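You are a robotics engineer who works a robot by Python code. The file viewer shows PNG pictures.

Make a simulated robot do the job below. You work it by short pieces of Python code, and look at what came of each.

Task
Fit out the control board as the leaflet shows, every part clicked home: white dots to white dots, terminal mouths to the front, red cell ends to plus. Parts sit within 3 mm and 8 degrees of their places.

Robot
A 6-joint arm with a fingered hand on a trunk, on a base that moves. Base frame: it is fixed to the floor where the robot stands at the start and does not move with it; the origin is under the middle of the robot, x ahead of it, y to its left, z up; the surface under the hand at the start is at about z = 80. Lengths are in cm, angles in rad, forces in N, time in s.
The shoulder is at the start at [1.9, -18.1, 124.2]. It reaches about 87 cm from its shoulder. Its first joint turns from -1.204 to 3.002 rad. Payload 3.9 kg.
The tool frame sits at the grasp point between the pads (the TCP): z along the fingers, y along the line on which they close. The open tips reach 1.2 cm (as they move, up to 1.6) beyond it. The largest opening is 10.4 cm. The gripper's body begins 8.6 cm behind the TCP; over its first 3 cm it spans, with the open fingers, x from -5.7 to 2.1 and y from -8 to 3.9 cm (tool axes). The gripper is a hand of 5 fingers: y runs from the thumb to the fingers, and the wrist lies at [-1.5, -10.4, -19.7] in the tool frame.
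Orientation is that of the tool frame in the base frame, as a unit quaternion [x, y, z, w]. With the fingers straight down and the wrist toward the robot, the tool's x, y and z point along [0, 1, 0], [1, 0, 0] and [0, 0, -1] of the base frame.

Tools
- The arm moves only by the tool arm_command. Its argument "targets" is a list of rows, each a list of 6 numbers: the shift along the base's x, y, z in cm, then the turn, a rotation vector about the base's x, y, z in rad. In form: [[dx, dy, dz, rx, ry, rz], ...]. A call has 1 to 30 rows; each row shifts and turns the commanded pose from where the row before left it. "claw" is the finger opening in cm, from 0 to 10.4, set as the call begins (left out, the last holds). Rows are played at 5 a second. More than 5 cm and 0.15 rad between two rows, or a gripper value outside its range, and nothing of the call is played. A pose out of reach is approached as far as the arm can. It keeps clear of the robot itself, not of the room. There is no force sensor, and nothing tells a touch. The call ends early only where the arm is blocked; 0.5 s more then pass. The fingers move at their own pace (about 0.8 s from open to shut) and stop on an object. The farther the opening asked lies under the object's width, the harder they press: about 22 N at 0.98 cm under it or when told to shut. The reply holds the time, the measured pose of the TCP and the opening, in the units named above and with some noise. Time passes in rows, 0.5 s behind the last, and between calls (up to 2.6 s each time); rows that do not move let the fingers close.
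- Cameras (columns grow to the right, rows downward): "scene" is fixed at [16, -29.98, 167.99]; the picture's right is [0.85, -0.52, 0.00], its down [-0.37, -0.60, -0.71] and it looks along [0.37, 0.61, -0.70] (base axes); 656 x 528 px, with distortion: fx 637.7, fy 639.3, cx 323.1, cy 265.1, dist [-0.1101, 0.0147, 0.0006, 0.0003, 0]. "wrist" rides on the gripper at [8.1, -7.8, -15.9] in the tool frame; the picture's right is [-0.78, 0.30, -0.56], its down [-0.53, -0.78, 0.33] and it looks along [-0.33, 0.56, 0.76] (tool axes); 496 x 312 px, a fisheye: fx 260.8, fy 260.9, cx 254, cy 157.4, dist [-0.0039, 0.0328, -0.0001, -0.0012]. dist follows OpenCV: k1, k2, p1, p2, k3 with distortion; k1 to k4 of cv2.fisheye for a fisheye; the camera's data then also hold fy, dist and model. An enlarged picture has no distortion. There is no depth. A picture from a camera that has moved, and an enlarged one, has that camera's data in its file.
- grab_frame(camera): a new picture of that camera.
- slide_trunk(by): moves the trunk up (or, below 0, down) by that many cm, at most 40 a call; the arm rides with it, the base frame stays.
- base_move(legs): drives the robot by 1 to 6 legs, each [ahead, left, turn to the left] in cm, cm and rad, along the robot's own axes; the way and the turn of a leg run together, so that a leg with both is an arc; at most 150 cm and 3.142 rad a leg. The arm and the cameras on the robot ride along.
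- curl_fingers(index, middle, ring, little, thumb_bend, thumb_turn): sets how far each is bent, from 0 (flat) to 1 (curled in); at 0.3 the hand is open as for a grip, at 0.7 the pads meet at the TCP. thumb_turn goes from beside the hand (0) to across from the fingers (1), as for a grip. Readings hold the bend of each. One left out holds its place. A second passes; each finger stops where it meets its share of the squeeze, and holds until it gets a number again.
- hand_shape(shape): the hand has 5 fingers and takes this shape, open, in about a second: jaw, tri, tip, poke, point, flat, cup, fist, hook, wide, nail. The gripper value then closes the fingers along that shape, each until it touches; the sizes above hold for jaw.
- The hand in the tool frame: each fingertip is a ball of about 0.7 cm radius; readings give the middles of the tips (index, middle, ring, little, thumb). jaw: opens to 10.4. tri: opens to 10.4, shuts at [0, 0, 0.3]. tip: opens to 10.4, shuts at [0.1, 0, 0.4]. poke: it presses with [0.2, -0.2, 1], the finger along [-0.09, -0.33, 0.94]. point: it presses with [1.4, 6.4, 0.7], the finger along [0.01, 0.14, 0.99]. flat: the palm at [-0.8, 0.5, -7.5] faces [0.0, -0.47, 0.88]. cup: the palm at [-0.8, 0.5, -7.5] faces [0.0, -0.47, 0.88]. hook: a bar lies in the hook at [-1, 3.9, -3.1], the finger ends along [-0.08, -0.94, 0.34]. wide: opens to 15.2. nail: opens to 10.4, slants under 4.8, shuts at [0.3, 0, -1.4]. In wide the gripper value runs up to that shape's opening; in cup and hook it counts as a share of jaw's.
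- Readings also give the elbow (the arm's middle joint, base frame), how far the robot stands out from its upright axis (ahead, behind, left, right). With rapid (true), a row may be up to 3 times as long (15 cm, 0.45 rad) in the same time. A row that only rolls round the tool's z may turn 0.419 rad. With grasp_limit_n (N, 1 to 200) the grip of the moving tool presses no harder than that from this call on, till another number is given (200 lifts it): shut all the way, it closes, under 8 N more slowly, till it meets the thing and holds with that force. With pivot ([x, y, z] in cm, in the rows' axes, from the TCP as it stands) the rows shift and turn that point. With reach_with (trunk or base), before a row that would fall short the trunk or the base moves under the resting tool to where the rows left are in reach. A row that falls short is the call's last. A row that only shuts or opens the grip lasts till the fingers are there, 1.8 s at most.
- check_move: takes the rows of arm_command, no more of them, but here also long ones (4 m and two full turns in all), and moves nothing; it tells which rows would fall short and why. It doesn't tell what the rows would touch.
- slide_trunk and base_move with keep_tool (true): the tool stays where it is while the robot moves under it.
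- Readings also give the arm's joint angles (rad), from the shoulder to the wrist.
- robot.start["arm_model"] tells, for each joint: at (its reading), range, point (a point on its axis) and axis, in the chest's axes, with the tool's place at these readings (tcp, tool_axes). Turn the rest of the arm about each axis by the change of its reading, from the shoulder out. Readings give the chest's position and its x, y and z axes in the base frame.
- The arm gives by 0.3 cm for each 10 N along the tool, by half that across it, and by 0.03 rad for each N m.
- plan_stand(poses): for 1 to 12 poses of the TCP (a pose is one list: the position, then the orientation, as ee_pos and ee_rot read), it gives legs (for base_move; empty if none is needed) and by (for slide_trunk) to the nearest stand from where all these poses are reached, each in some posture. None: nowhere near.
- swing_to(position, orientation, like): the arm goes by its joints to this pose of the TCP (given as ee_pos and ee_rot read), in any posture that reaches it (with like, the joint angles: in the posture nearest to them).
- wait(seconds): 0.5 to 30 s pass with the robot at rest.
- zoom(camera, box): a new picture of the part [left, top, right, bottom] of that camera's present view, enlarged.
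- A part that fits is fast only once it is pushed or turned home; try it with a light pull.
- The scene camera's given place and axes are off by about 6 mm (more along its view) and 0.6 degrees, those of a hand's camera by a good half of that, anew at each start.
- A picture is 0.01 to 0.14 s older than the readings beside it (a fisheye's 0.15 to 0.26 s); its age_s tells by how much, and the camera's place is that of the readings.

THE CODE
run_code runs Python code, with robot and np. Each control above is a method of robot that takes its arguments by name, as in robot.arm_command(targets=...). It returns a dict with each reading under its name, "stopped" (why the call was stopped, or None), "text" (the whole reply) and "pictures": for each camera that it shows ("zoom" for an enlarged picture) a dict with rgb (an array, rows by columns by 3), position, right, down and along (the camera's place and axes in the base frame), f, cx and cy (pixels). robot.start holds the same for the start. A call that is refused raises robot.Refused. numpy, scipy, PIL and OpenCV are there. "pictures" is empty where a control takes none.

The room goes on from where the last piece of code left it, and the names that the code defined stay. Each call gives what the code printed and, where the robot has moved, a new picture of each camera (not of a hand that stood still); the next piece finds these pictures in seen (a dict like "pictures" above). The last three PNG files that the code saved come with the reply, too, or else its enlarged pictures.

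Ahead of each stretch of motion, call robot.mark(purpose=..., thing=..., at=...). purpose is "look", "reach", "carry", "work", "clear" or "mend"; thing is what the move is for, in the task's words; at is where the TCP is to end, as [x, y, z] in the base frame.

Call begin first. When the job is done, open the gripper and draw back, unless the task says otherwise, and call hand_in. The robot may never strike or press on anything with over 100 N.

Request:
begin()

```text
The code runs in /workdir/runs/start0.
time_s: 0.0
ee_pos: [38.8, -20.58, 106.54]
ee_rot: [0.706, 0.708, 0.002, 0.0]
width: 10.34
shape: jaw
bend: [0.3, 0.3, 0.3, 0.3, 0.3, 0.97]
fingertips: [[0.55, 5.78, 0.35], [-1.15, 5.94, 0.38], [-2.9, 5.88, -0.02], [-4.29, 5.65, -1.91], [0.01, -5.9, 0.27]]
joint angles: [0.557, 0.696, 0.0, 2.337, -2.353, 2.023, -2.623]
elbow: [17.1, -39.26, 103.85]
trunk travel left (down, up): [-34.6, 11.1]
robot x, y, heading: [0.38, -0.06, 0.003]
stands out: [46.4, 28.4, 28.4, 47.4]
chest position: [-1.99, -0.41, 124.28]
chest axes: [[0.9994, 0.0001, -0.0345], [0.0, 1.0, 0.0029], [0.0345, -0.0029, 0.9994]]
at 0 s; pictures: scene, wrist
```

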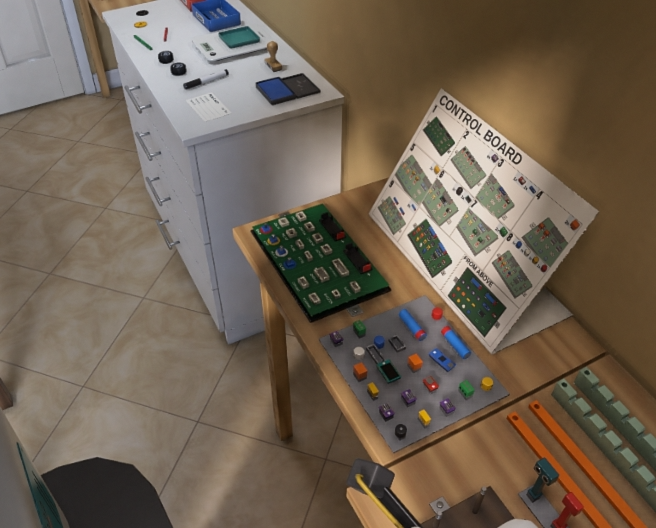

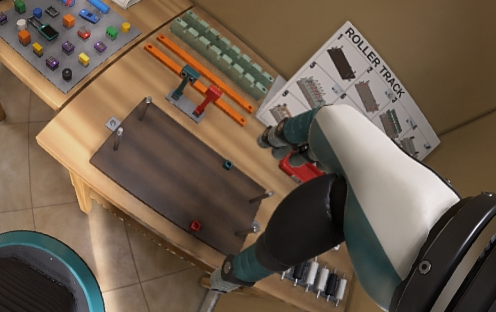

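```python
import os, json
from PIL import Image
print(os.getcwd())
print({k:v for k,v in robot.start.items() if k not in('pictures','text')})
def Z(box,name,cam='scene'):
    r=robot.zoom(camera=cam,box=box)
    p=r['pictures']['zoom']
    Image.fromarray(p['rgb']).save(name+'.png')
    print(name,p['rgb'].shape,{k:v for k,v in p.items() if k!='rgb'})
    return p
zl=Z([360,80,610,360],'leaf')
zb=Z([240,190,400,330],'board')
zm=Z([310,285,520,460],'mat')
```

```text
/workdir/runs/start0
{'stopped': None, 'time_s': 0.0, 'ee_pos': [38.8, -20.58, 106.54], 'ee_rot': [0.706, 0.708, 0.002, 0.0], 'width': 10.34, 'shape': 'jaw', 'bend': [0.3, 0.3, 0.3, 0.3, 0.3, 0.97], 'fingertips': [[0.55, 5.78, 0.35], [-1.15, 5.94, 0.38], [-2.9, 5.88, -0.02], [-4.29, 5.65, -1.91], [0.01, -5.9, 0.27]], 'joint angles': [0.557, 0.696, 0.0, 2.337, -2.353, 2.023, -2.623], 'elbow': [17.1, -39.26, 103.85], 'trunk travel left (down, up)': [-34.6, 11.1], 'robot x, y, heading': [0.38, -0.06, 0.003], 'stands out': [46.4, 28.4, 28.4, 47.4], 'chest position': [-1.99, -0.41, 124.28], 'chest axes': [[0.9994, 0.0001, -0.0345], [0.0, 1.0, 0.0029], [0.0345, -0.0029, 0.9994]], 'arm_model': {'at': [0.55693, 0.69708, 0.0, 2.337, -2.35253, 2.02249, -2.62358], 'range': [[-1.15192, 2.96706], [-0.40143, 2.56563], [0.0, 0.0], [0.03491, 2.51327], [-2.86234, 2.86234], [-2.00713, 2.00713], [-3.00197, 3.00197]], 'point': [[3.9, -10.8, 0.14], [3.9, -17.77, 0.16], [7.93, -24.16, -6.28], [19.87, -39.07, -19.73], [25.7, -36.12, -11.97], [30.12, -21.54, 3.22], [33.59, -21.54, -1.05]], 'axis': [[-0.0001, -1.0, 0.0029], [-0.8485, -0.0014, -0.5292], [0.0, 0.0, 0.0], [-0.3398, -0.7651, 0.5469], [0.3301, 0.4475, 0.8311], [-0.3856, 0.8676, -0.314], [0.6311, -0.0002, -0.7757]], 'slides': [False, False, False, False, False, False, False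], 'tcp': [41.29, -20.05, -16.11], 'tool_axes': [[-0.0017, 1.0, -0.0017], [0.9993, 0.0017, 0.0372], [0.0372, -0.0016, -0.9993]]}}
leaf (527, 656, 3) {'position': array([ 16.  , -29.98, 167.99]), 'right': array([ 0.8517, -0.524 ,  0.    ]), 'down': array([-0.3672, -0.5968, -0.7134]), 'along': array([ 0.3738,  0.6076, -0.7007]), 'f': 1168.1, 'cx': 22.6, 'cy': 349.7, 'age_s': 0.104}
board (527, 656, 3) {'position': array([ 16.  , -29.98, 167.99]), 'right': array([ 0.8517, -0.524 ,  0.    ]), 'down': array([-0.3672, -0.5968, -0.7134]), 'along': array([ 0.3738,  0.6076, -0.7007]), 'f': 2400.2, 'cx': 339.6, 'cy': 282.9, 'age_s': 0.104}
mat (527, 656, 3) {'position': array([ 16.  , -29.98, 167.99]), 'right': array([ 0.8517, -0.524 ,  0.    ]), 'down': array([-0.3672, -0.5968, -0.7134]), 'along': array([ 0.3738,  0.6076, -0.7007]), 'f': 1883.7, 'cx': 50.5, 'cy': -58.8, 'age_s': 0.104}
at 0 s; pictures: leaf.png, board.png, mat.png
```

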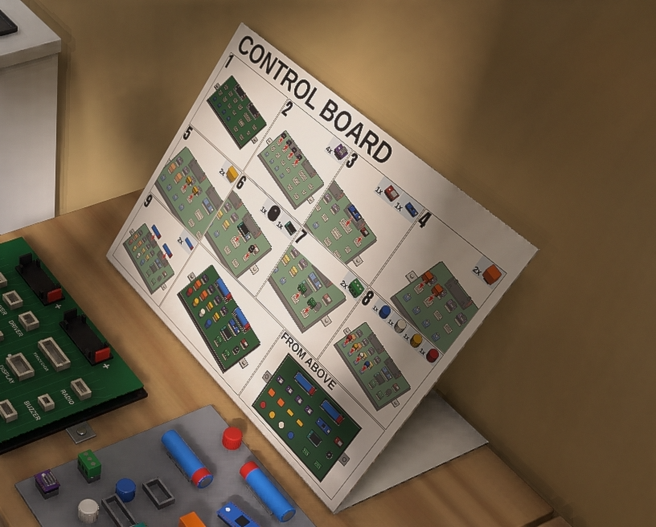

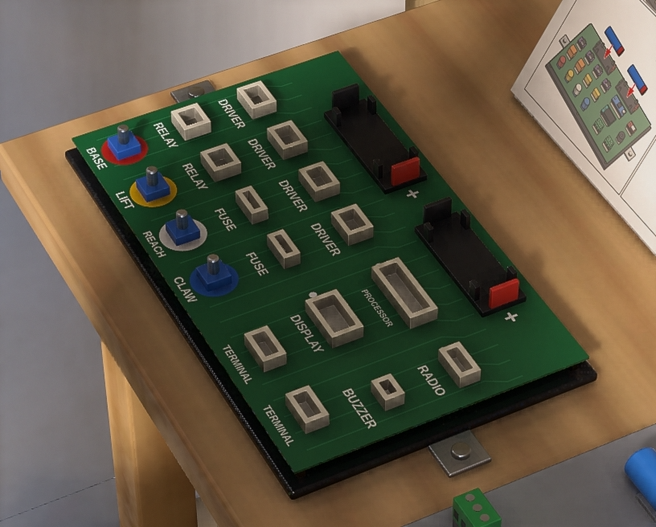

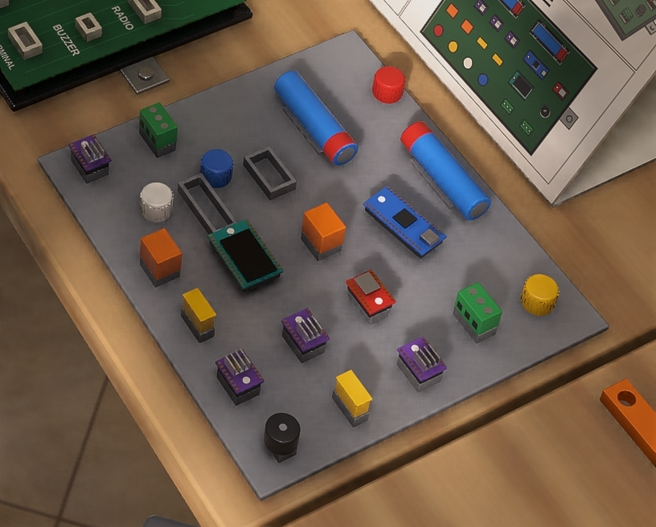

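```python
import cv2
def ZB(cx,cy,name,k=6,up=1.5,cam='scene'):
    W,H=(656,528) if cam=='scene' else (496,312)
    w,h=W/k,H/k
    r=robot.zoom(camera=cam,box=[int(round(cx-w/2)),int(round(cy-h/2)),int(round(cx+w/2)),int(round(cy+h/2))])
    p=r['pictures']['zoom']
    im=p['rgb']
    if name:
        Image.fromarray(cv2.resize(im,None,fx=up,fy=up,interpolation=cv2.INTER_CUBIC)).save(name+'.png')
    return p
L1=ZB(455,150,'l1'); L2=ZB(510,190,'l2'); L3=ZB(548,238,'l3')
```

```text
at 0 s; pictures: l1.png, l2.png, l3.png
```

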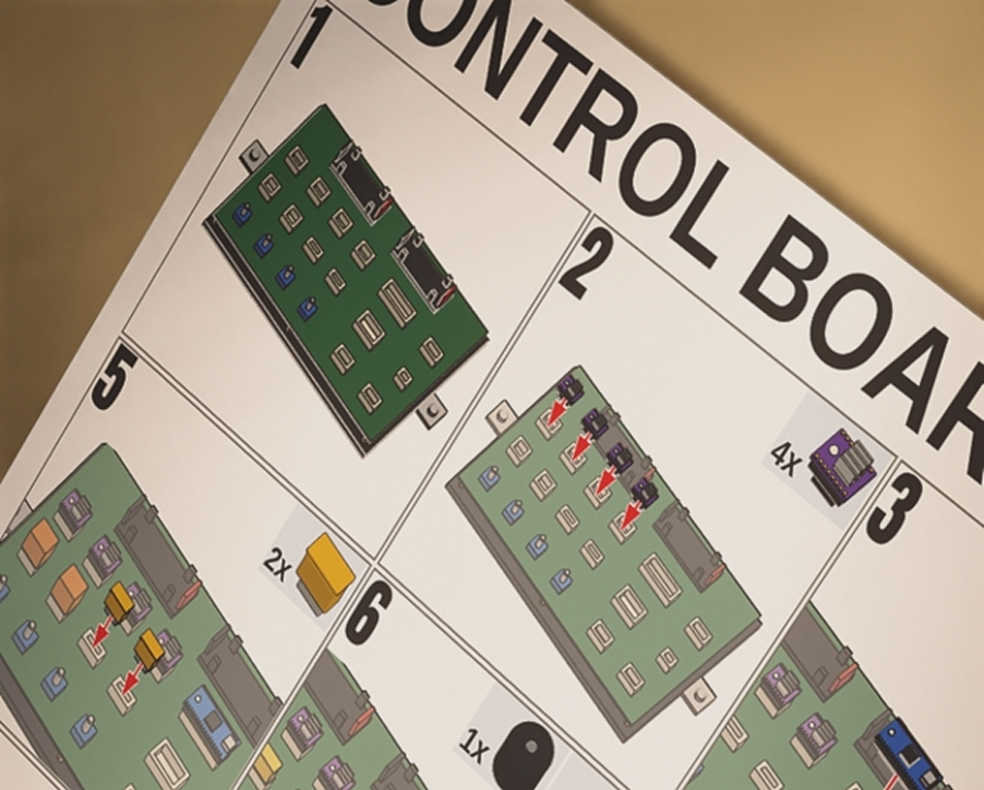

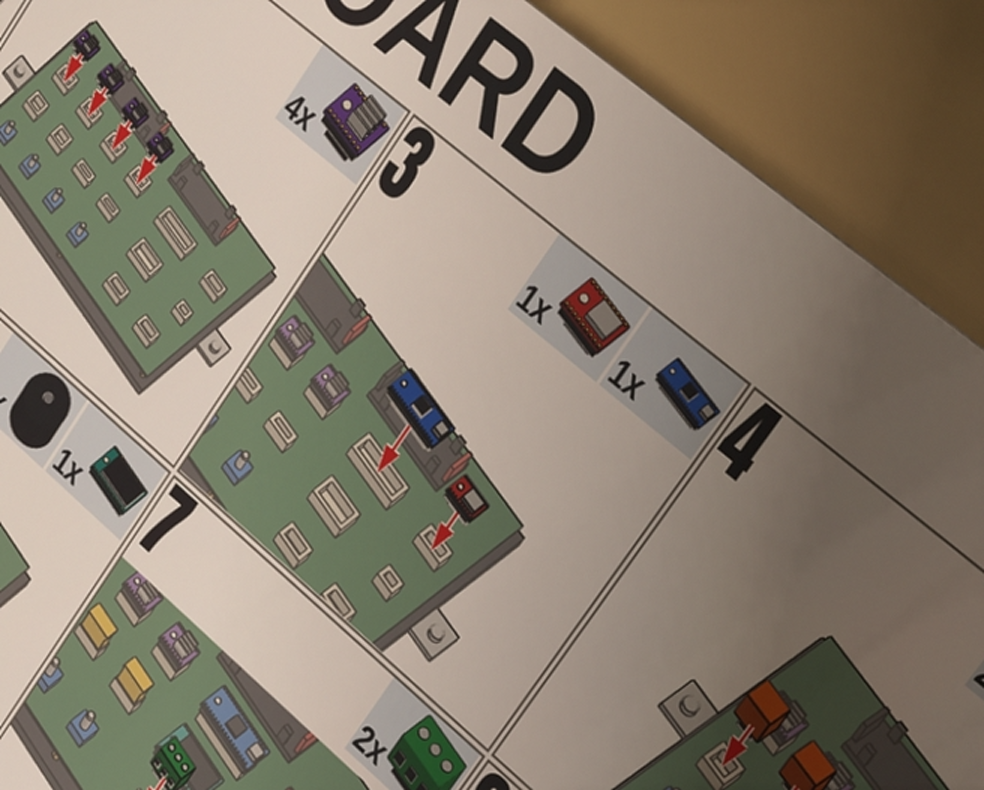

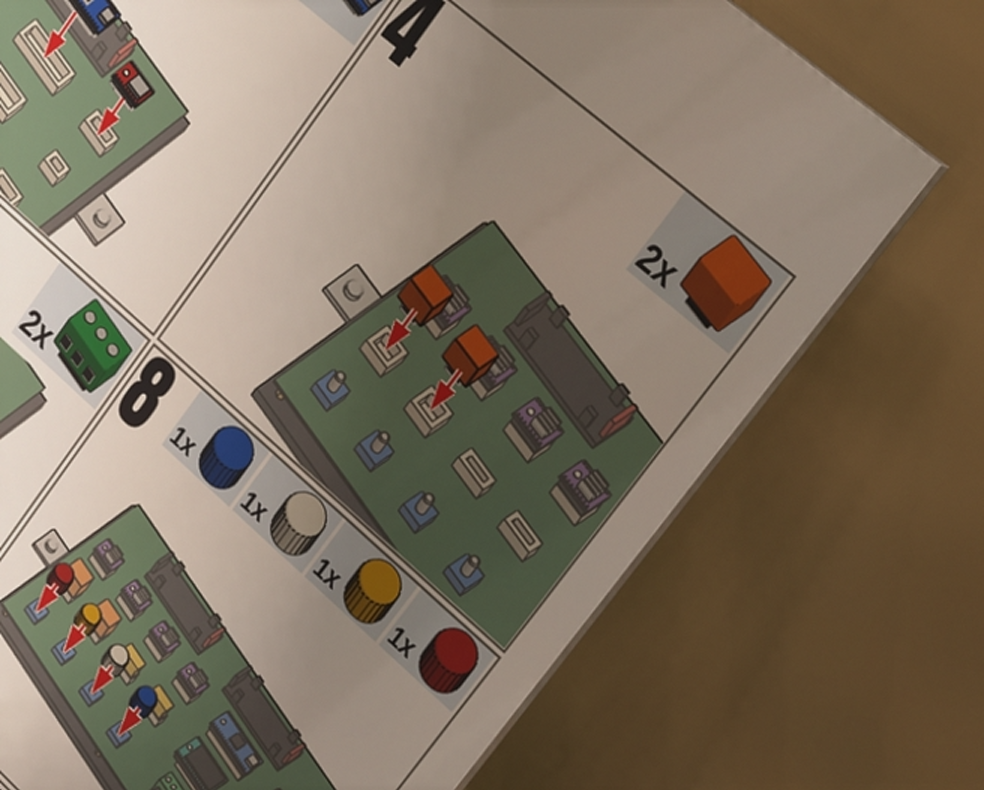

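```python
L4=ZB(420,195,'l4'); L5=ZB(460,235,'l5'); L6=ZB(490,290,'l6')
```

```text
at 0 s; pictures: l4.png, l5.png, l6.png
```

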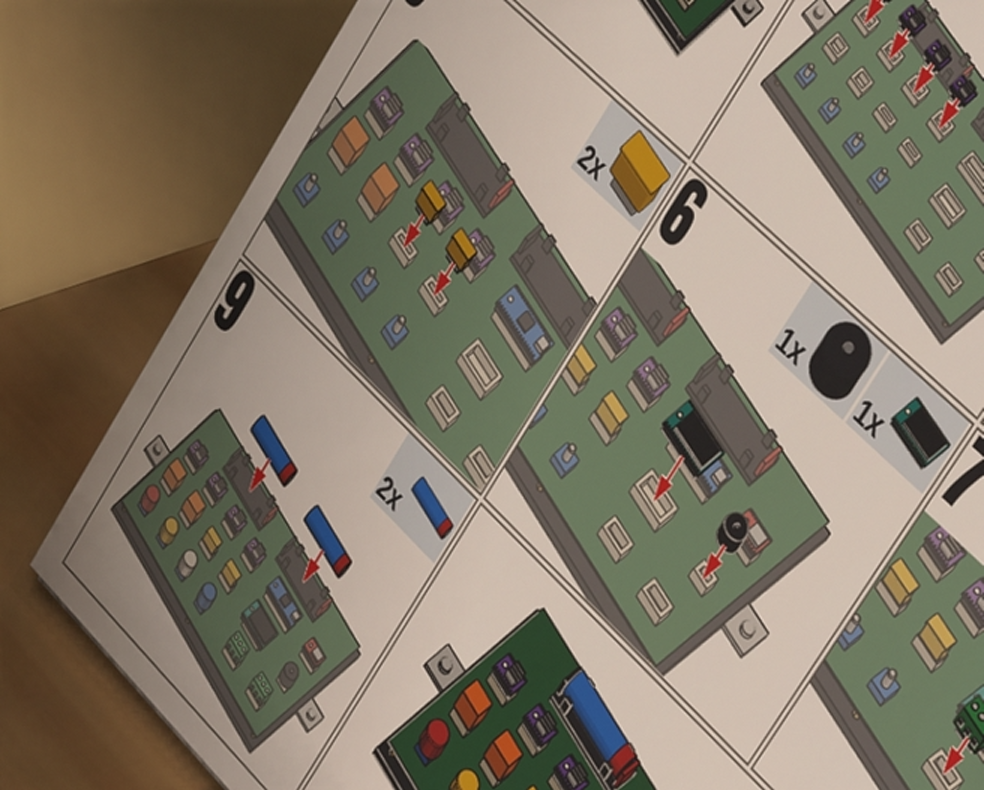

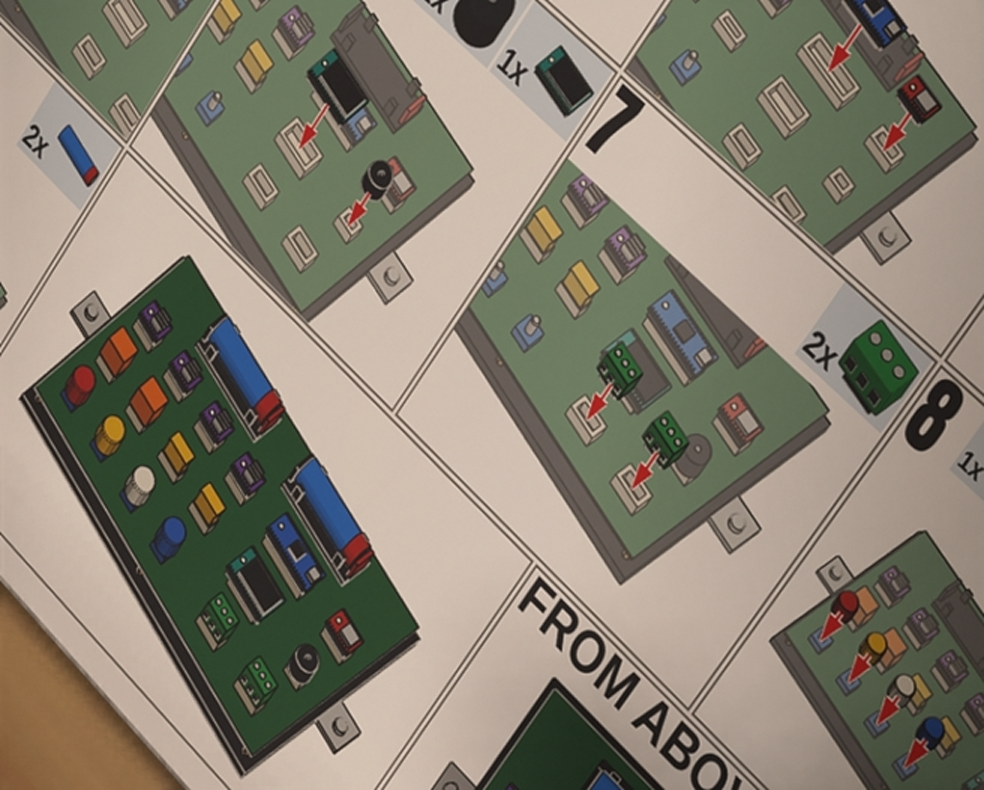

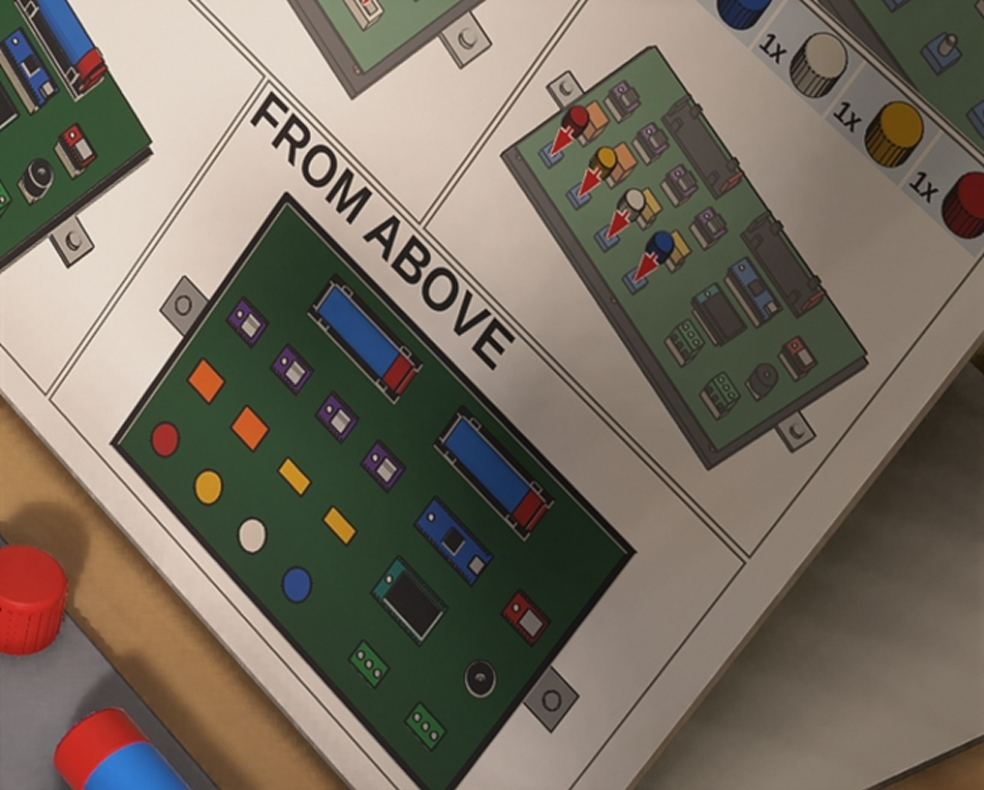

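```python
M1=ZB(362,350,'m1'); M2=ZB(440,340,'m2'); M3=ZB(415,405,'m3')
```

```text
at 0 s; pictures: m1.png, m2.png, m3.png
```

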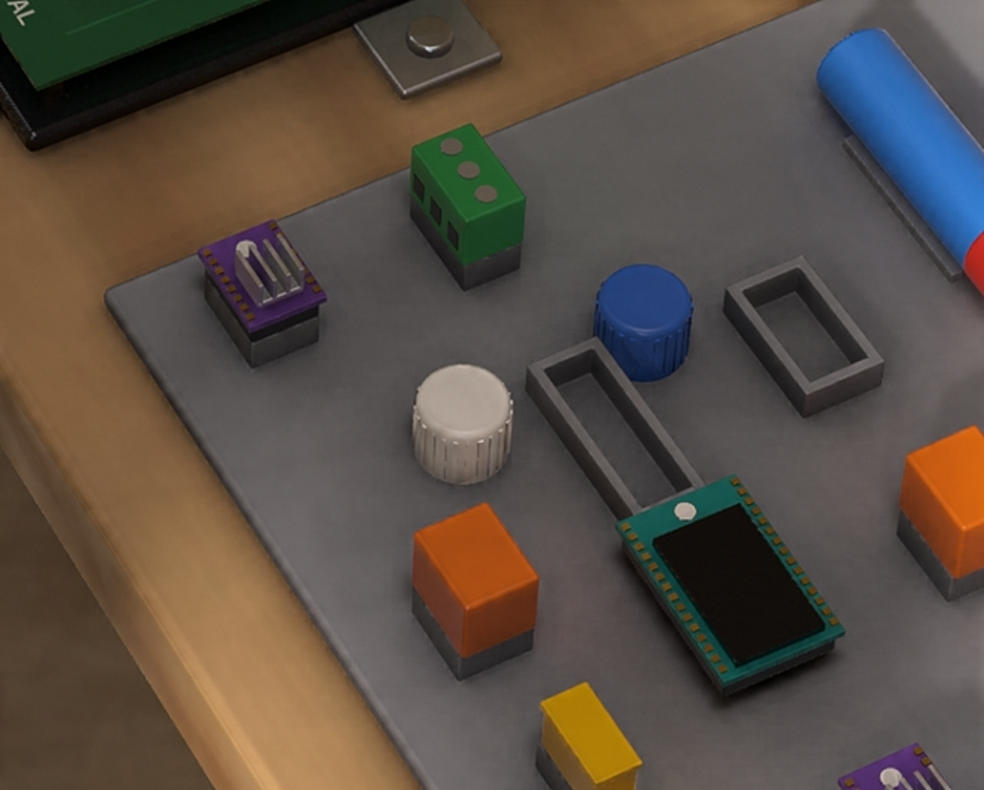

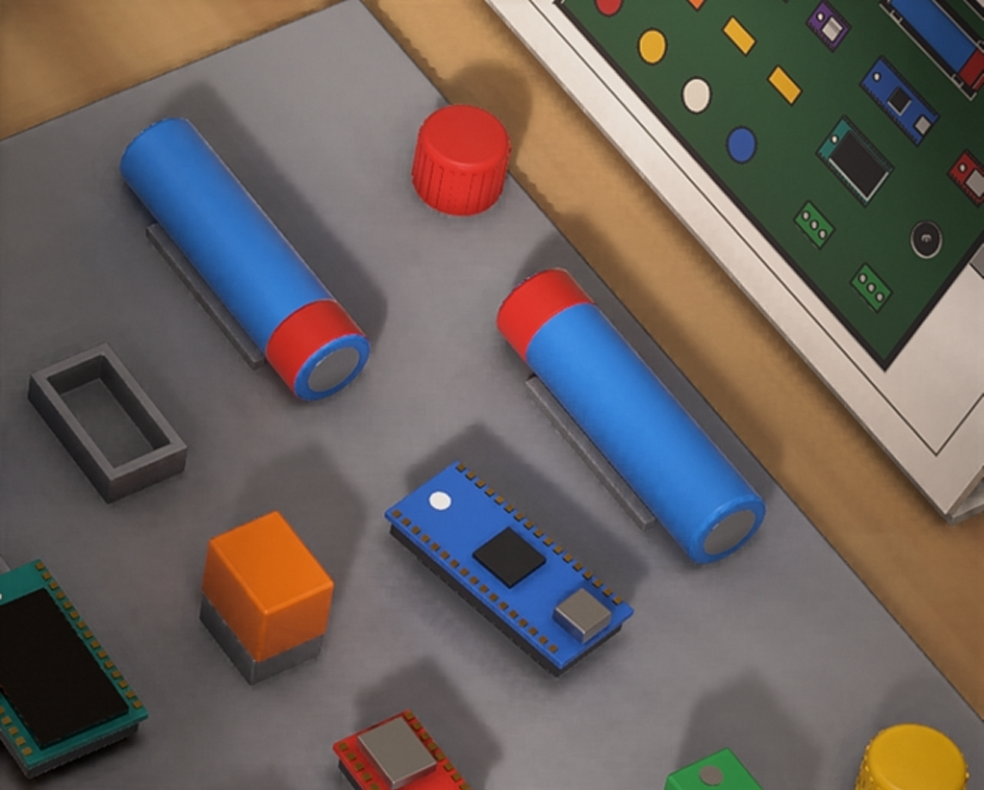

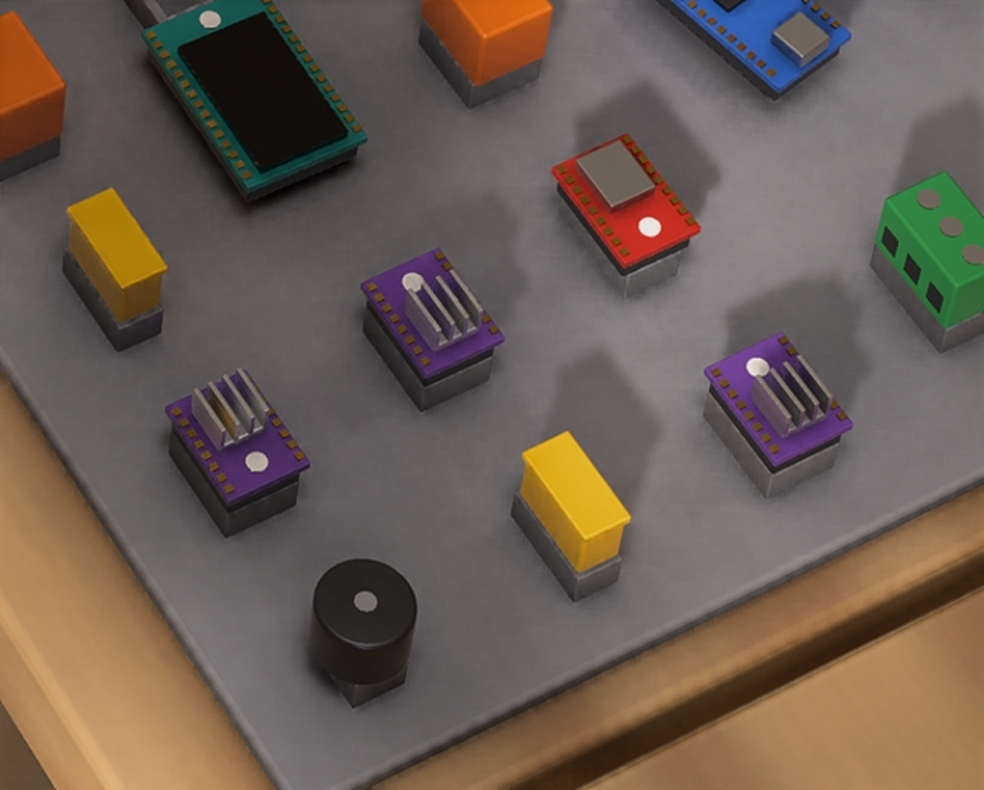

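```python
M4=ZB(465,385,'m4'); B1=ZB(305,240,'b1'); B2=ZB(335,280,'b2')
```

```text
at 0 s; pictures: m4.png, b1.png, b2.png
```

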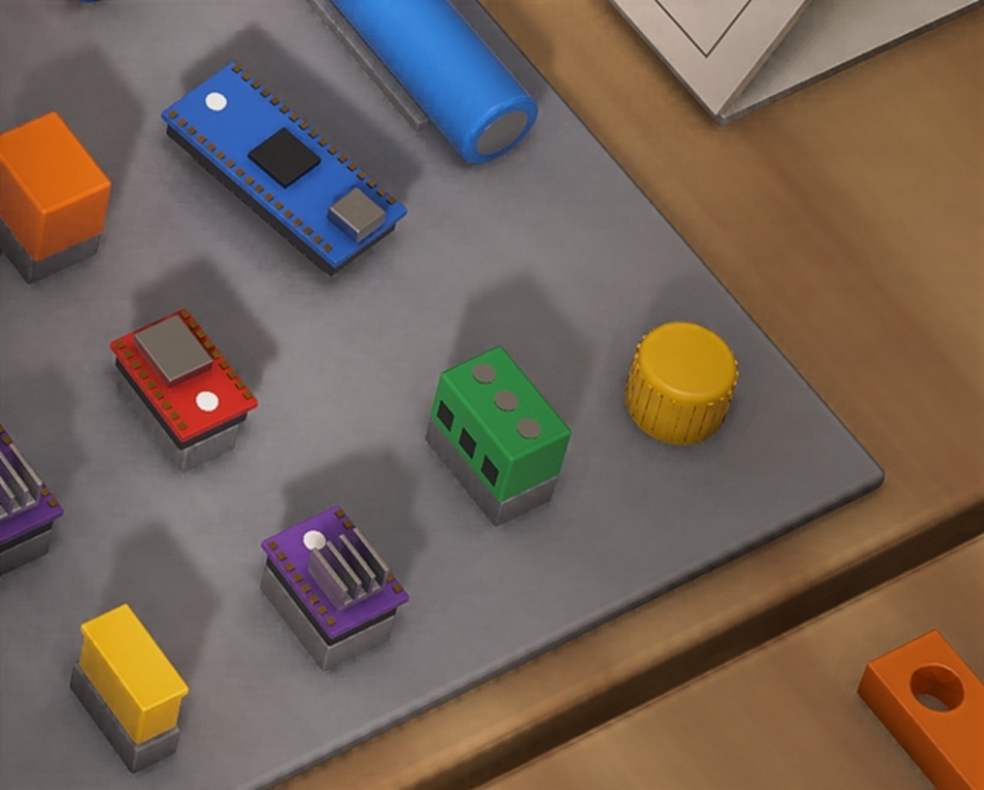

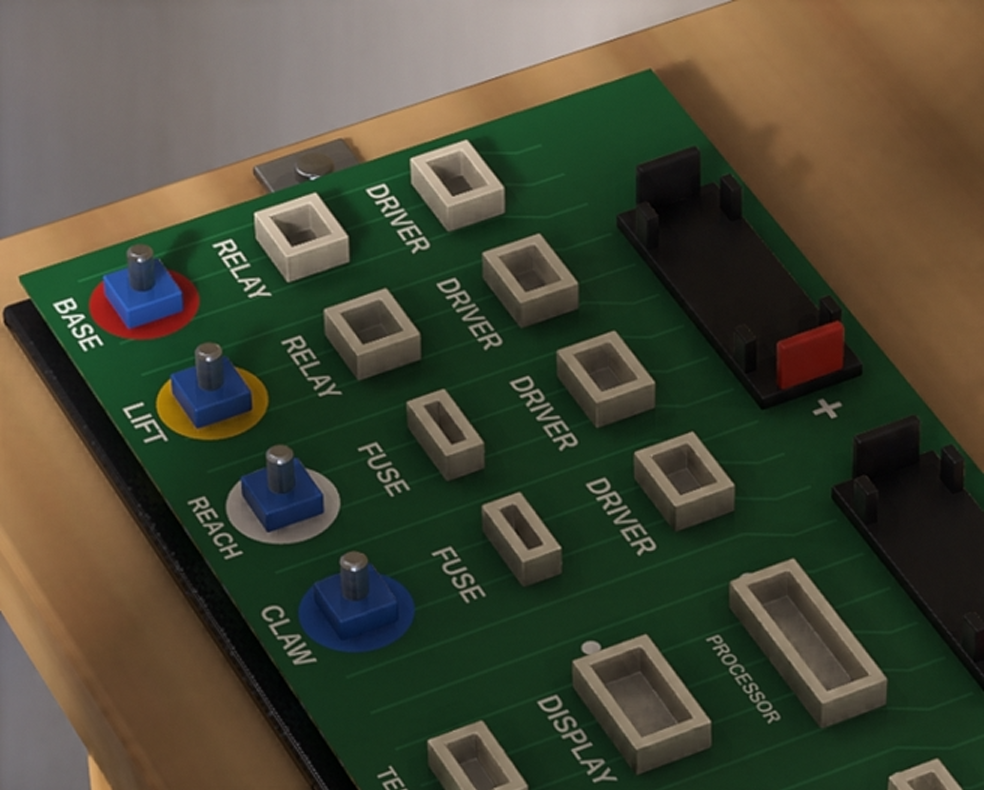

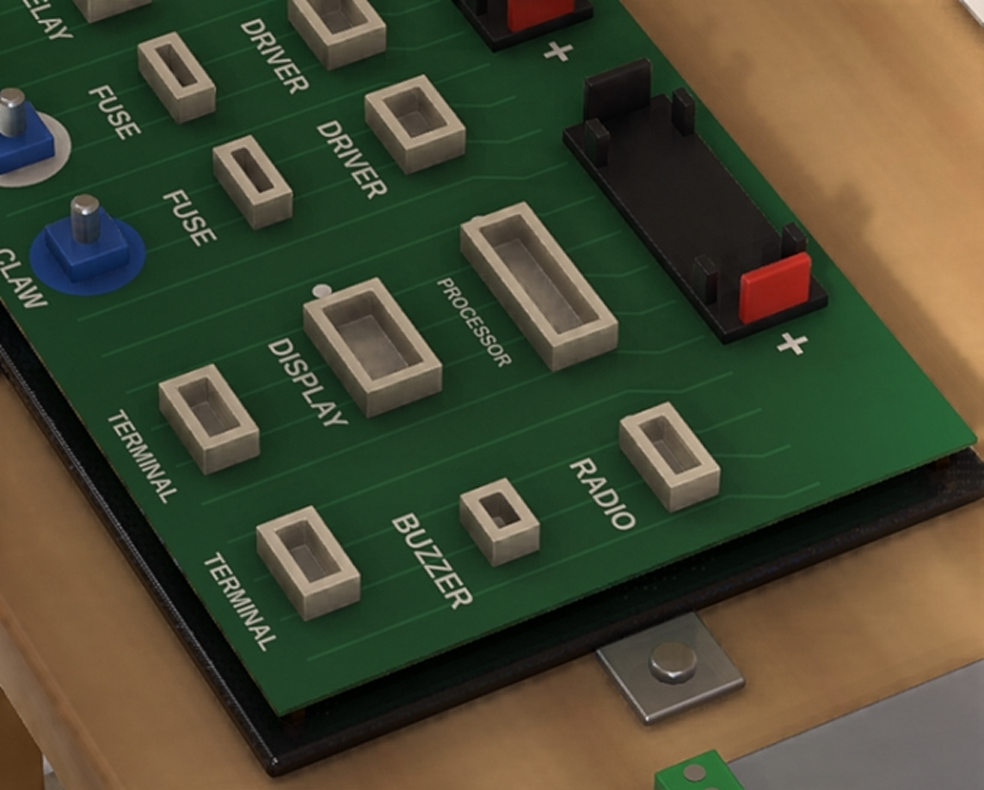

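```python
from scipy.spatial.transform import Rotation as Rot
np.set_printoptions(precision=3,suppress=True,linewidth=160)
def ray(p,u,v,up=1.5):
    u=(u+0.5)/up-0.5; v=(v+0.5)/up-0.5
    d=p['along']+p['right']*(u-p['cx'])/p['f']+p['down']*(v-p['cy'])/p['f']
    return np.array(p['position'],float),d/np.linalg.norm(d)
def bp(p,u,v,z,up=1.5):
    o,d=ray(p,u,v,up); return o+d*(z-o[2])/d[2]
for n,p,u,v,z in [('mat FL',M1,105,297,80.3),('mat BL',M2,358,0,80.3),('mat BR',M4,884,475,80.3),
  ('pcb FL',B1,20,277,81.6),('pcb BL',B1,651,69,81.6),('pcb FR',B2,281,714,81.6),('pcb BR',B2,976,440,81.6),
  ('base FR',B2,273,776,80),('base FL',B1,3,318,80.3),
  ('drv1',M1,262,276,81.7),('drv2',M3,433,313,81.7),('drv3',M3,238,437,81.7),('drv4',M3,778,398,81.7),
  ('s drv1',B1,457,175,82.5),('s drv4',B1,684,469,82.5),('s term2',B2,308,550,82.5),('knob',B1,140,253,83.4),
  ('cell2',M2,630,415,81.5),('leaf R bottom',M4,722,120,80)]:
    print(n,bp(p,u,v,z))
print(robot.start['pictures']['wrist'].keys())
print({k:v for k,v in robot.start['pictures']['wrist'].items() if k!='rgb'})
print({k:v for k,v in robot.start['pictures']['scene'].items() if k!='rgb'})
print([m for m in dir(robot) if not m.startswith('_')])
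```

```text
mat FL [52.413 30.666 80.3  ]
mat BL [74.897 29.076 80.3  ]
mat BR [73.081  4.256 80.3  ]
pcb FL [55.535 62.214 81.6  ]
pcb BL [71.915 61.057 81.6  ]
pcb FR [53.542 35.041 81.6  ]
pcb BR [69.852 33.918 81.6  ]
base FR [53.252 34.911 80.   ]
base FL [55.133 62.514 80.3  ]
drv1 [54.71 28.54 81.7 ]
drv2 [58.061 12.101 81.7  ]
drv3 [53.51  11.834 81.7  ]
drv4 [62.249  7.41  81.7  ]
s drv1 [65.439 59.146 82.5  ]
s drv4 [64.648 47.844 82.5  ]
s term2 [55.882 37.864 82.5  ]
knob [57.409 59.605 83.4  ]
cell2 [71.75  16.722 81.5  ]
leaf R bottom [76.392 12.215 80.   ]
dict_keys(['position', 'right', 'down', 'along', 'f', 'cx', 'cy', 'fy', 'dist', 'model', 'age_s', 'rgb'])
{'position': array([ 30.89, -12.59, 122.22]), 'right': array([ 0.297, -0.778,  0.553]), 'down': array([-0.775, -0.535, -0.336]), 'along': array([ 0.558, -0.329, -0.762]), 'f': 260.8, 'cx': 254.0, 'cy': 157.4, 'fy': 260.9, 'dist': array([-0.004,  0.033, -0.   , -0.001]), 'model': 'fisheye', 'age_s': 0.2}
{'position': array([ 16.  , -29.98, 167.99]), 'right': array([ 0.852, -0.524,  0.   ]), 'down': array([-0.367, -0.597, -0.713]), 'along': array([ 0.374,  0.608, -0.701]), 'f': 637.7, 'cx': 323.1, 'cy': 265.1, 'fy': 639.3, 'dist': array([-0.11 ,  0.015,  0.001,  0.   ,  0.   ]), 'model': 'radial', 'age_s': 0.104}
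['Refused', 'start']
at 0 s; pictures: none, as the robot has not moved
```

```python
import time
AM=robot.start['arm_model']
q0=np.array(AM['at']); PT=np.array(AM['point']); AX=np.array(AM['axis']); RG=np.array(AM['range'])
TCP0=np.array(AM['tcp']); R0=np.array(AM['tool_axes']).T
def fk(q,chest_p=np.zeros(3),chest_R=np.eye(3),pts=False):
    R=np.eye(3); t=np.zeros(3); P=[]; A=[]
    for i in range(7):
        P.append(chest_p+chest_R@(R@PT[i]+t)); A.append(chest_R@R@AX[i])
        if i==2: continue
        Ri=Rot.from_rotvec(AX[i]/np.linalg.norm(AX[i])*(q[i]-q0[i])).as_matrix()
        t=t+R@(PT[i]-Ri@PT[i]); R=R@Ri
    p=chest_p+chest_R@(R@TCP0+t); Rt=chest_R@R@R0
    return (p,Rt,np.array(P),np.array(A)) if pts else (p,Rt)
cp=np.array(robot.start['chest position']); cR=np.array(robot.start['chest axes']).T
p,R,P,A=fk(np.array(robot.start['joint angles']),cp,cR,True)
print(p,R,P,A,sep='\n')
print('joint pts in tool', (P-p)@R, A@R,sep='\n')
RD=np.array([[0,1,0],[1,0,0],[0,0,-1.]]).T
def Ryaw(yaw): return Rot.from_rotvec([0,0,yaw]).as_matrix()@RD
def quat(R): return Rot.from_matrix(R).as_quat().tolist()
IDX=[0,1,3,4,5,6]
def ik(pt,Rt,qi,cp,cR,it=60,lim=True):
    q=np.array(qi,float)
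    for k in range(it):
        p,R,P,A=fk(q,cp,cR,True)
        e=np.r_[(pt-p)/30,Rot.from_matrix(Rt@R.T).as_rotvec()]
        if np.linalg.norm(e)<1e-4: break
        J=np.array([np.r_[np.cross(A[i],p-P[i])/30,A[i]] for i in IDX]).T
        dq=J.T@np.linalg.solve(J@J.T+1e-3*np.eye(6),e)
        dq*=min(1,0.4/np.abs(dq).max())
        q[IDX]+=dq
        if lim: q=np.clip(q,RG[:,0],RG[:,1])
    return q,np.linalg.norm(e)
poses=[[x,y,82.]+quat(Ryaw(-0.07)) for x,y in [(53.5,11),(72,8),(73,26),(54,29),(56,38),(57.4,59.6),(70,55)]]
print(robot.plan_stand(poses=poses))
```

```text
[ 38.721 -20.383 106.694]
[[-0.001  1.     0.003]
 [ 1.     0.001  0.002]
 [ 0.002  0.003 -1.   ]]
[[  1.912 -11.21  124.254]
 [  1.913 -18.18  124.254]
 [  5.722 -24.543 117.654]
 [ 17.2   -39.393 103.744]
 [ 23.292 -36.469 111.31 ]
 [ 28.227 -21.943 126.393]
 [ 31.547 -21.928 122.006]]
[[ 0.    -1.     0.   ]
 [-0.866  0.    -0.5  ]
 [ 0.     0.     0.   ]
 [-0.32  -0.767  0.555]
 [ 0.358  0.445  0.821]
 [-0.396  0.869 -0.297]
 [ 0.604  0.003 -0.797]]
joint pts in tool
[[  9.259 -36.752 -17.633]
 [  2.289 -36.76  -17.649]
 [ -4.093 -32.975 -11.054]
 [-18.989 -21.551   2.853]
 [-16.056 -15.437  -4.691]
 [ -1.504 -10.446 -19.73 ]
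 [ -1.503  -7.137 -15.334]]
[[-1.    -0.001 -0.002]
 [ 0.    -0.867  0.497]
 [ 0.     0.     0.   ]
 [-0.766 -0.32  -0.558]
 [ 0.446  0.361 -0.819]
 [ 0.869 -0.396  0.298]
 [ 0.     0.602  0.799]]
{'stopped': None, 'text': 'legs: [[7.5, 45.0, 0.0], [0.0, 0.0, 0.524]]\nby: 10.0', 'legs': [[7.5, 45.0, 0.0], [0.0, 0.0, 0.524]], 'by': 10.0, 'pictures': {}}
at 0 s; pictures: scene, wrist
```

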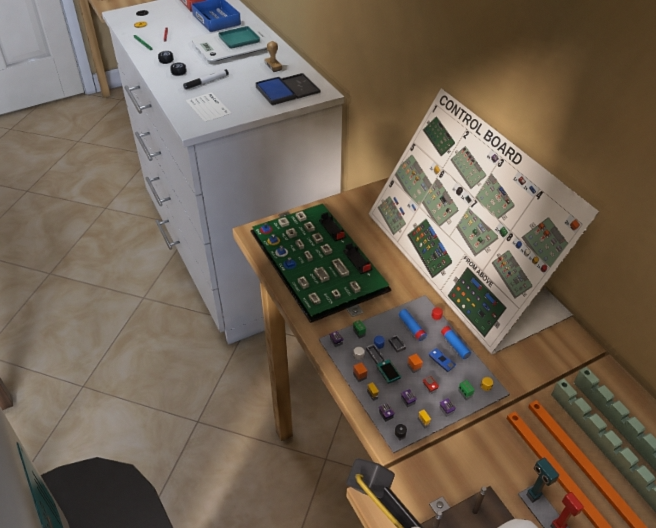

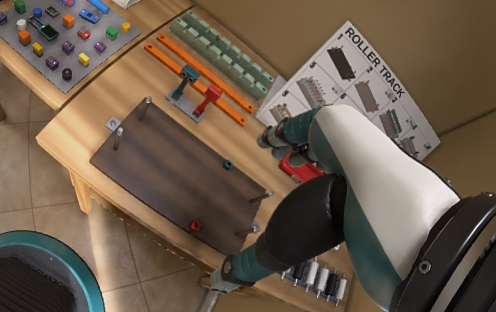

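```python
F1=Z([0,300,290,528],'f1')
F2=Z([0,100,248,312],'f2',cam='wrist')
F3=Z([200,380,400,528],'f3')
```

```text
f1 (527, 656, 3) {'position': array([ 16.  , -29.98, 167.99]), 'right': array([ 0.852, -0.524,  0.   ]), 'down': array([-0.367, -0.597, -0.713]), 'along': array([ 0.374,  0.608, -0.701]), 'f': 1365.0, 'cx': 726.9, 'cy': -68.4, 'age_s': 0.104}
f2 (496, 496, 3) {'position': array([ 30.89, -12.59, 122.22]), 'right': array([ 0.297, -0.778,  0.553]), 'down': array([-0.775, -0.535, -0.336]), 'along': array([ 0.558, -0.329, -0.762]), 'f': 302.5, 'cx': 502.9, 'cy': 143.8, 'age_s': 0.2}
f3 (527, 656, 3) {'position': array([ 16.  , -29.98, 167.99]), 'right': array([ 0.852, -0.524,  0.   ]), 'down': array([-0.367, -0.597, -0.713]), 'along': array([ 0.374,  0.608, -0.701]), 'f': 2046.3, 'cx': 404.4, 'cy': -351.3, 'age_s': 0.104}
at 0 s; pictures: f1.png, f2.png, f3.png
```

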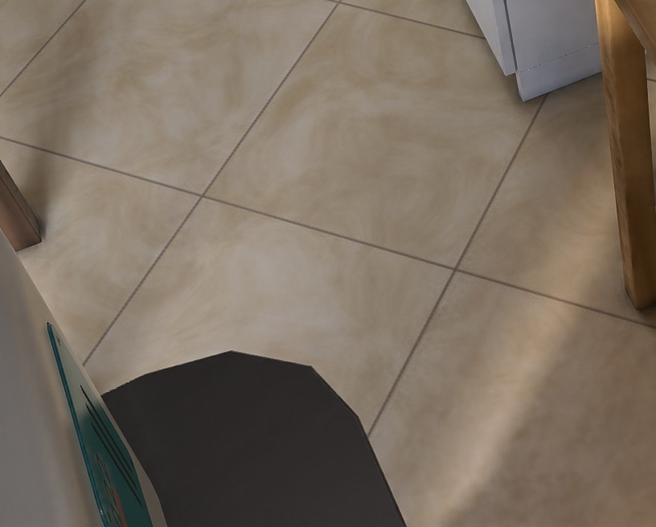

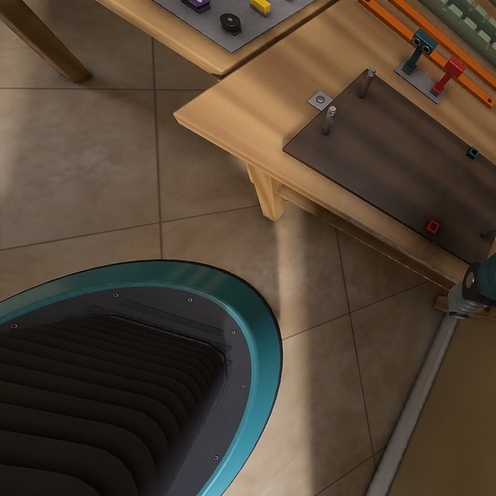

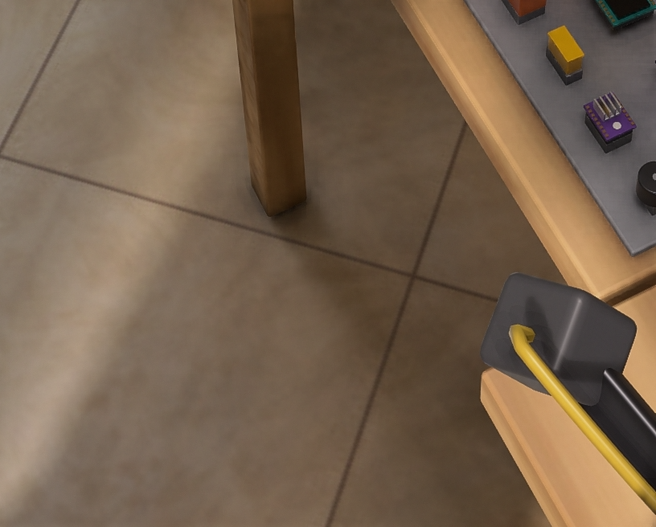

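```python
for n,p,u,v,zs in [('dark1',F1,230,350,[135,130,45]),('dark2',F1,310,366,[135,130,45]),('dark3',F1,360,415,[135,130,45]),('dark4',F1,405,525,[135,130,45]),('dark0',F1,103,394,[135,130,45]),
   ('leg left',F1,30,245,[0]),('dresser',F1,523,100,[0]),('table leg',F3,272,216,[0]),('table leg w',F2,85,80,[0]),
   ('table FR corner',F3,607,300,[80]),('table FR w',F2,220,73,[80]),('table2 FL',F3,483,372,[80]),('table2 FL w',F2,175,113,[80]),('table2 leg',F2,275,220,[0]),
   ('table FL',zb,0,143,[80]),('base edge',F2,282,350,[15,30]),('base edge',F2,160,259,[15,30]),('base edge',F2,200,494,[15,30]),
   ('leaf BL',zl,107,257,[80]),('leaf BR',zl,335,510,[80]),('leaf TL',zl,243,23,[95,100,105,110]),('leaf TR',zl,538,250,[95,100,105,110])]:
    print(n,[bp(p,u,v,z,1).round(1).tolist() for z in zs])
```

```text
dark1 [[14.2, -7.9, 135.0], [14.0, -4.5, 130.0], [9.5, 52.3, 45.0]]
dark2 [[15.9, -9.4, 135.0], [15.9, -6.3, 130.0], [15.6, 46.6, 45.0]]
dark3 [[16.5, -11.4, 135.0], [16.6, -8.6, 130.0], [17.9, 39.3, 45.0]]
dark4 [[16.4, -14.6, 135.0], [16.5, -12.3, 130.0], [17.6, 27.4, 45.0]]
dark0 [[11.1, -7.4, 135.0], [10.4, -4.0, 130.0], [-2.3, 54.2, 45.0]]
leg left [[-12.2, 113.4, 0.0]]
dresser [[58.9, 100.4, 0.0]]
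table leg [[56.6, 59.0, 0.0]]
table leg w [[57.0, 59.5, 0.0]]
table FR corner [[48.4, 4.7, 80.0]]
table FR w [[47.1, 5.8, 80.0]]
table2 FL [[41.6, 4.8, 80.0]]
table2 FL w [[40.9, 5.5, 80.0]]
table2 leg [[44.3, -0.7, 0.0]]
table FL [[52.7, 65.7, 80.0]]
base edge [[16.5, -22.2, 15.0], [18.5, -20.9, 30.0]]
base edge [[25.7, 12.1, 15.0], [26.4, 8.6, 30.0]]
base edge [[-9.1, -23.2, 15.0], [-3.5, -21.7, 30.0]]
leaf BL [[79.5, 54.3, 80.0]]
leaf BR [[76.7, 12.5, 80.0]]
leaf TL [[108.8, 68.4, 95.0], [102.4, 61.7, 100.0], [96.1, 54.9, 105.0], [89.7, 48.2, 110.0]]
leaf TR [[105.1, 18.8, 95.0], [99.0, 15.4, 100.0], [92.9, 12.1, 105.0], [86.8, 8.8, 110.0]]
at 0 s; pictures: none, as the robot has not moved
```

```python
for u,v in [(222,355),(110,315),(190,340),(225,380),(165,490),(0,340)]:
    print((u,v),[bp(F2,u,v,z,1).round(1).tolist() for z in (25,35,60)])
im=F1['rgb'].astype(float); im=np.clip((im/255)**0.5*255*1.2,0,255).astype(np.uint8)
Image.fromarray(cv2.resize(im,None,fx=1.5,fy=1.5)).save('f1b.png')
im=robot.start['pictures']['wrist']['rgb'].astype(float); im=np.clip((im/255)**0.5*255*1.1,0,255).astype(np.uint8)
Image.fromarray(cv2.resize(im,None,fx=2.2,fy=2.2,interpolation=cv2.INTER_CUBIC)).save('f2b.png')
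def chest(bx,by,h,dz):
    Rz=Rot.from_rotvec([0,0,h]).as_matrix()
    return np.array([bx,by,0])+Rz@np.array([-2.37,-0.35,124.28+dz]), Rz@cR
def yawrange(pt,st):
    c,Rc=chest(*st)
    q,e=ik(np.array(pt),Ryaw(-0.07),robot.start['joint angles'],c,Rc,150)
    if e>1e-3: return None
    out=[]
    for s in(-1,1):
        qq=q.copy(); a=0
        while abs(a)<4:
            q2,e=ik(np.array(pt),Ryaw(-0.07+a+s*0.1),qq,c,Rc,30)
            if e>1e-3: break
            a+=s*0.1; qq=q2
        out.append(round(a,1))
    return out,q.round(2).tolist()
PTS={'drv3':(53.5,11.8,82),'radio':(63,14,82),'cell2':(71.7,16.7,81.5),'yk':(71,7.5,82),'sdrv':(65,51,83),'sradio':(63.7,36.7,83),'hold1':(69.5,54.5,83),'hold2':(68.5,42,83),'knob':(57.4,59.6,84)}
for st in [(18,50,0,0),(18,45,0,-10),(18,40,0.3,0),(18,50,-0.3,0)]:
    print(st)
    for n,pt in PTS.items(): print('  ',n,yawrange(pt,st))
```

```text
(222, 355) [[14.2, -11.3, 25.0], [15.9, -11.4, 35.0], [20.2, -11.8, 60.0]]
(110, 315) [[15.4, 9.5, 25.0], [17.0, 7.2, 35.0], [21.0, 1.5, 60.0]]
(190, 340) [[15.1, -4.5, 25.0], [16.7, -5.3, 35.0], [20.8, -7.4, 60.0]]
(225, 380) [[10.6, -14.6, 25.0], [12.7, -14.4, 35.0], [17.9, -13.9, 60.0]]
(165, 490) [[-5.5, -16.5, 25.0], [-1.8, -16.1, 35.0], [7.6, -15.1, 60.0]]
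(0, 340) [[8.5, 19.0, 25.0], [10.8, 15.8, 35.0], [16.5, 7.6, 60.0]]
(18, 50, 0, 0)
   drv3 ([-0.8, 0.2], [-0.46, 1.37, 0.0, 1.89, -2.36, 0.61, -2.44])
   radio ([-0.5, 0], [0.03, 0.85, 0.0, 1.67, -2.39, 1.0, -2.97])
   cell2 None
   yk None
   sdrv None
   sradio None
   hold1 None
   hold2 None
   knob None
(18, 45, 0, -10)
   drv3 None
   radio ([-0.5, 0.1], [0.17, 0.89, 0.0, 1.93, -2.4, 1.32, -2.79])
   cell2 None
   yk None
   sdrv None
   sradio None
   hold1 None
   hold2 None
   knob None
(18, 40, 0.3, 0)
   drv3 None
   radio ([-0.5, 0.5], [-0.37, 1.25, 0.0, 2.0, -2.59, 0.92, -2.1])
   cell2 ([-0.3, 0.3], [0.02, 0.85, 0.0, 1.73, -2.61, 1.1, -2.59])
   yk ([-0.7, 0.2], [-0.17, 1.16, 0.0, 1.61, -2.33, 0.8, -2.57])
   sdrv None
   sradio None
   hold1 None
   hold2 None
   knob None
(18, 50, -0.3, 0)
   drv3 None
   radio None
   cell2 None
   yk None
   sdrv None
   sradio None
   hold1 None
   hold2 None
   knob None
at 0 s; pictures: f1b.png, f2b.png
```

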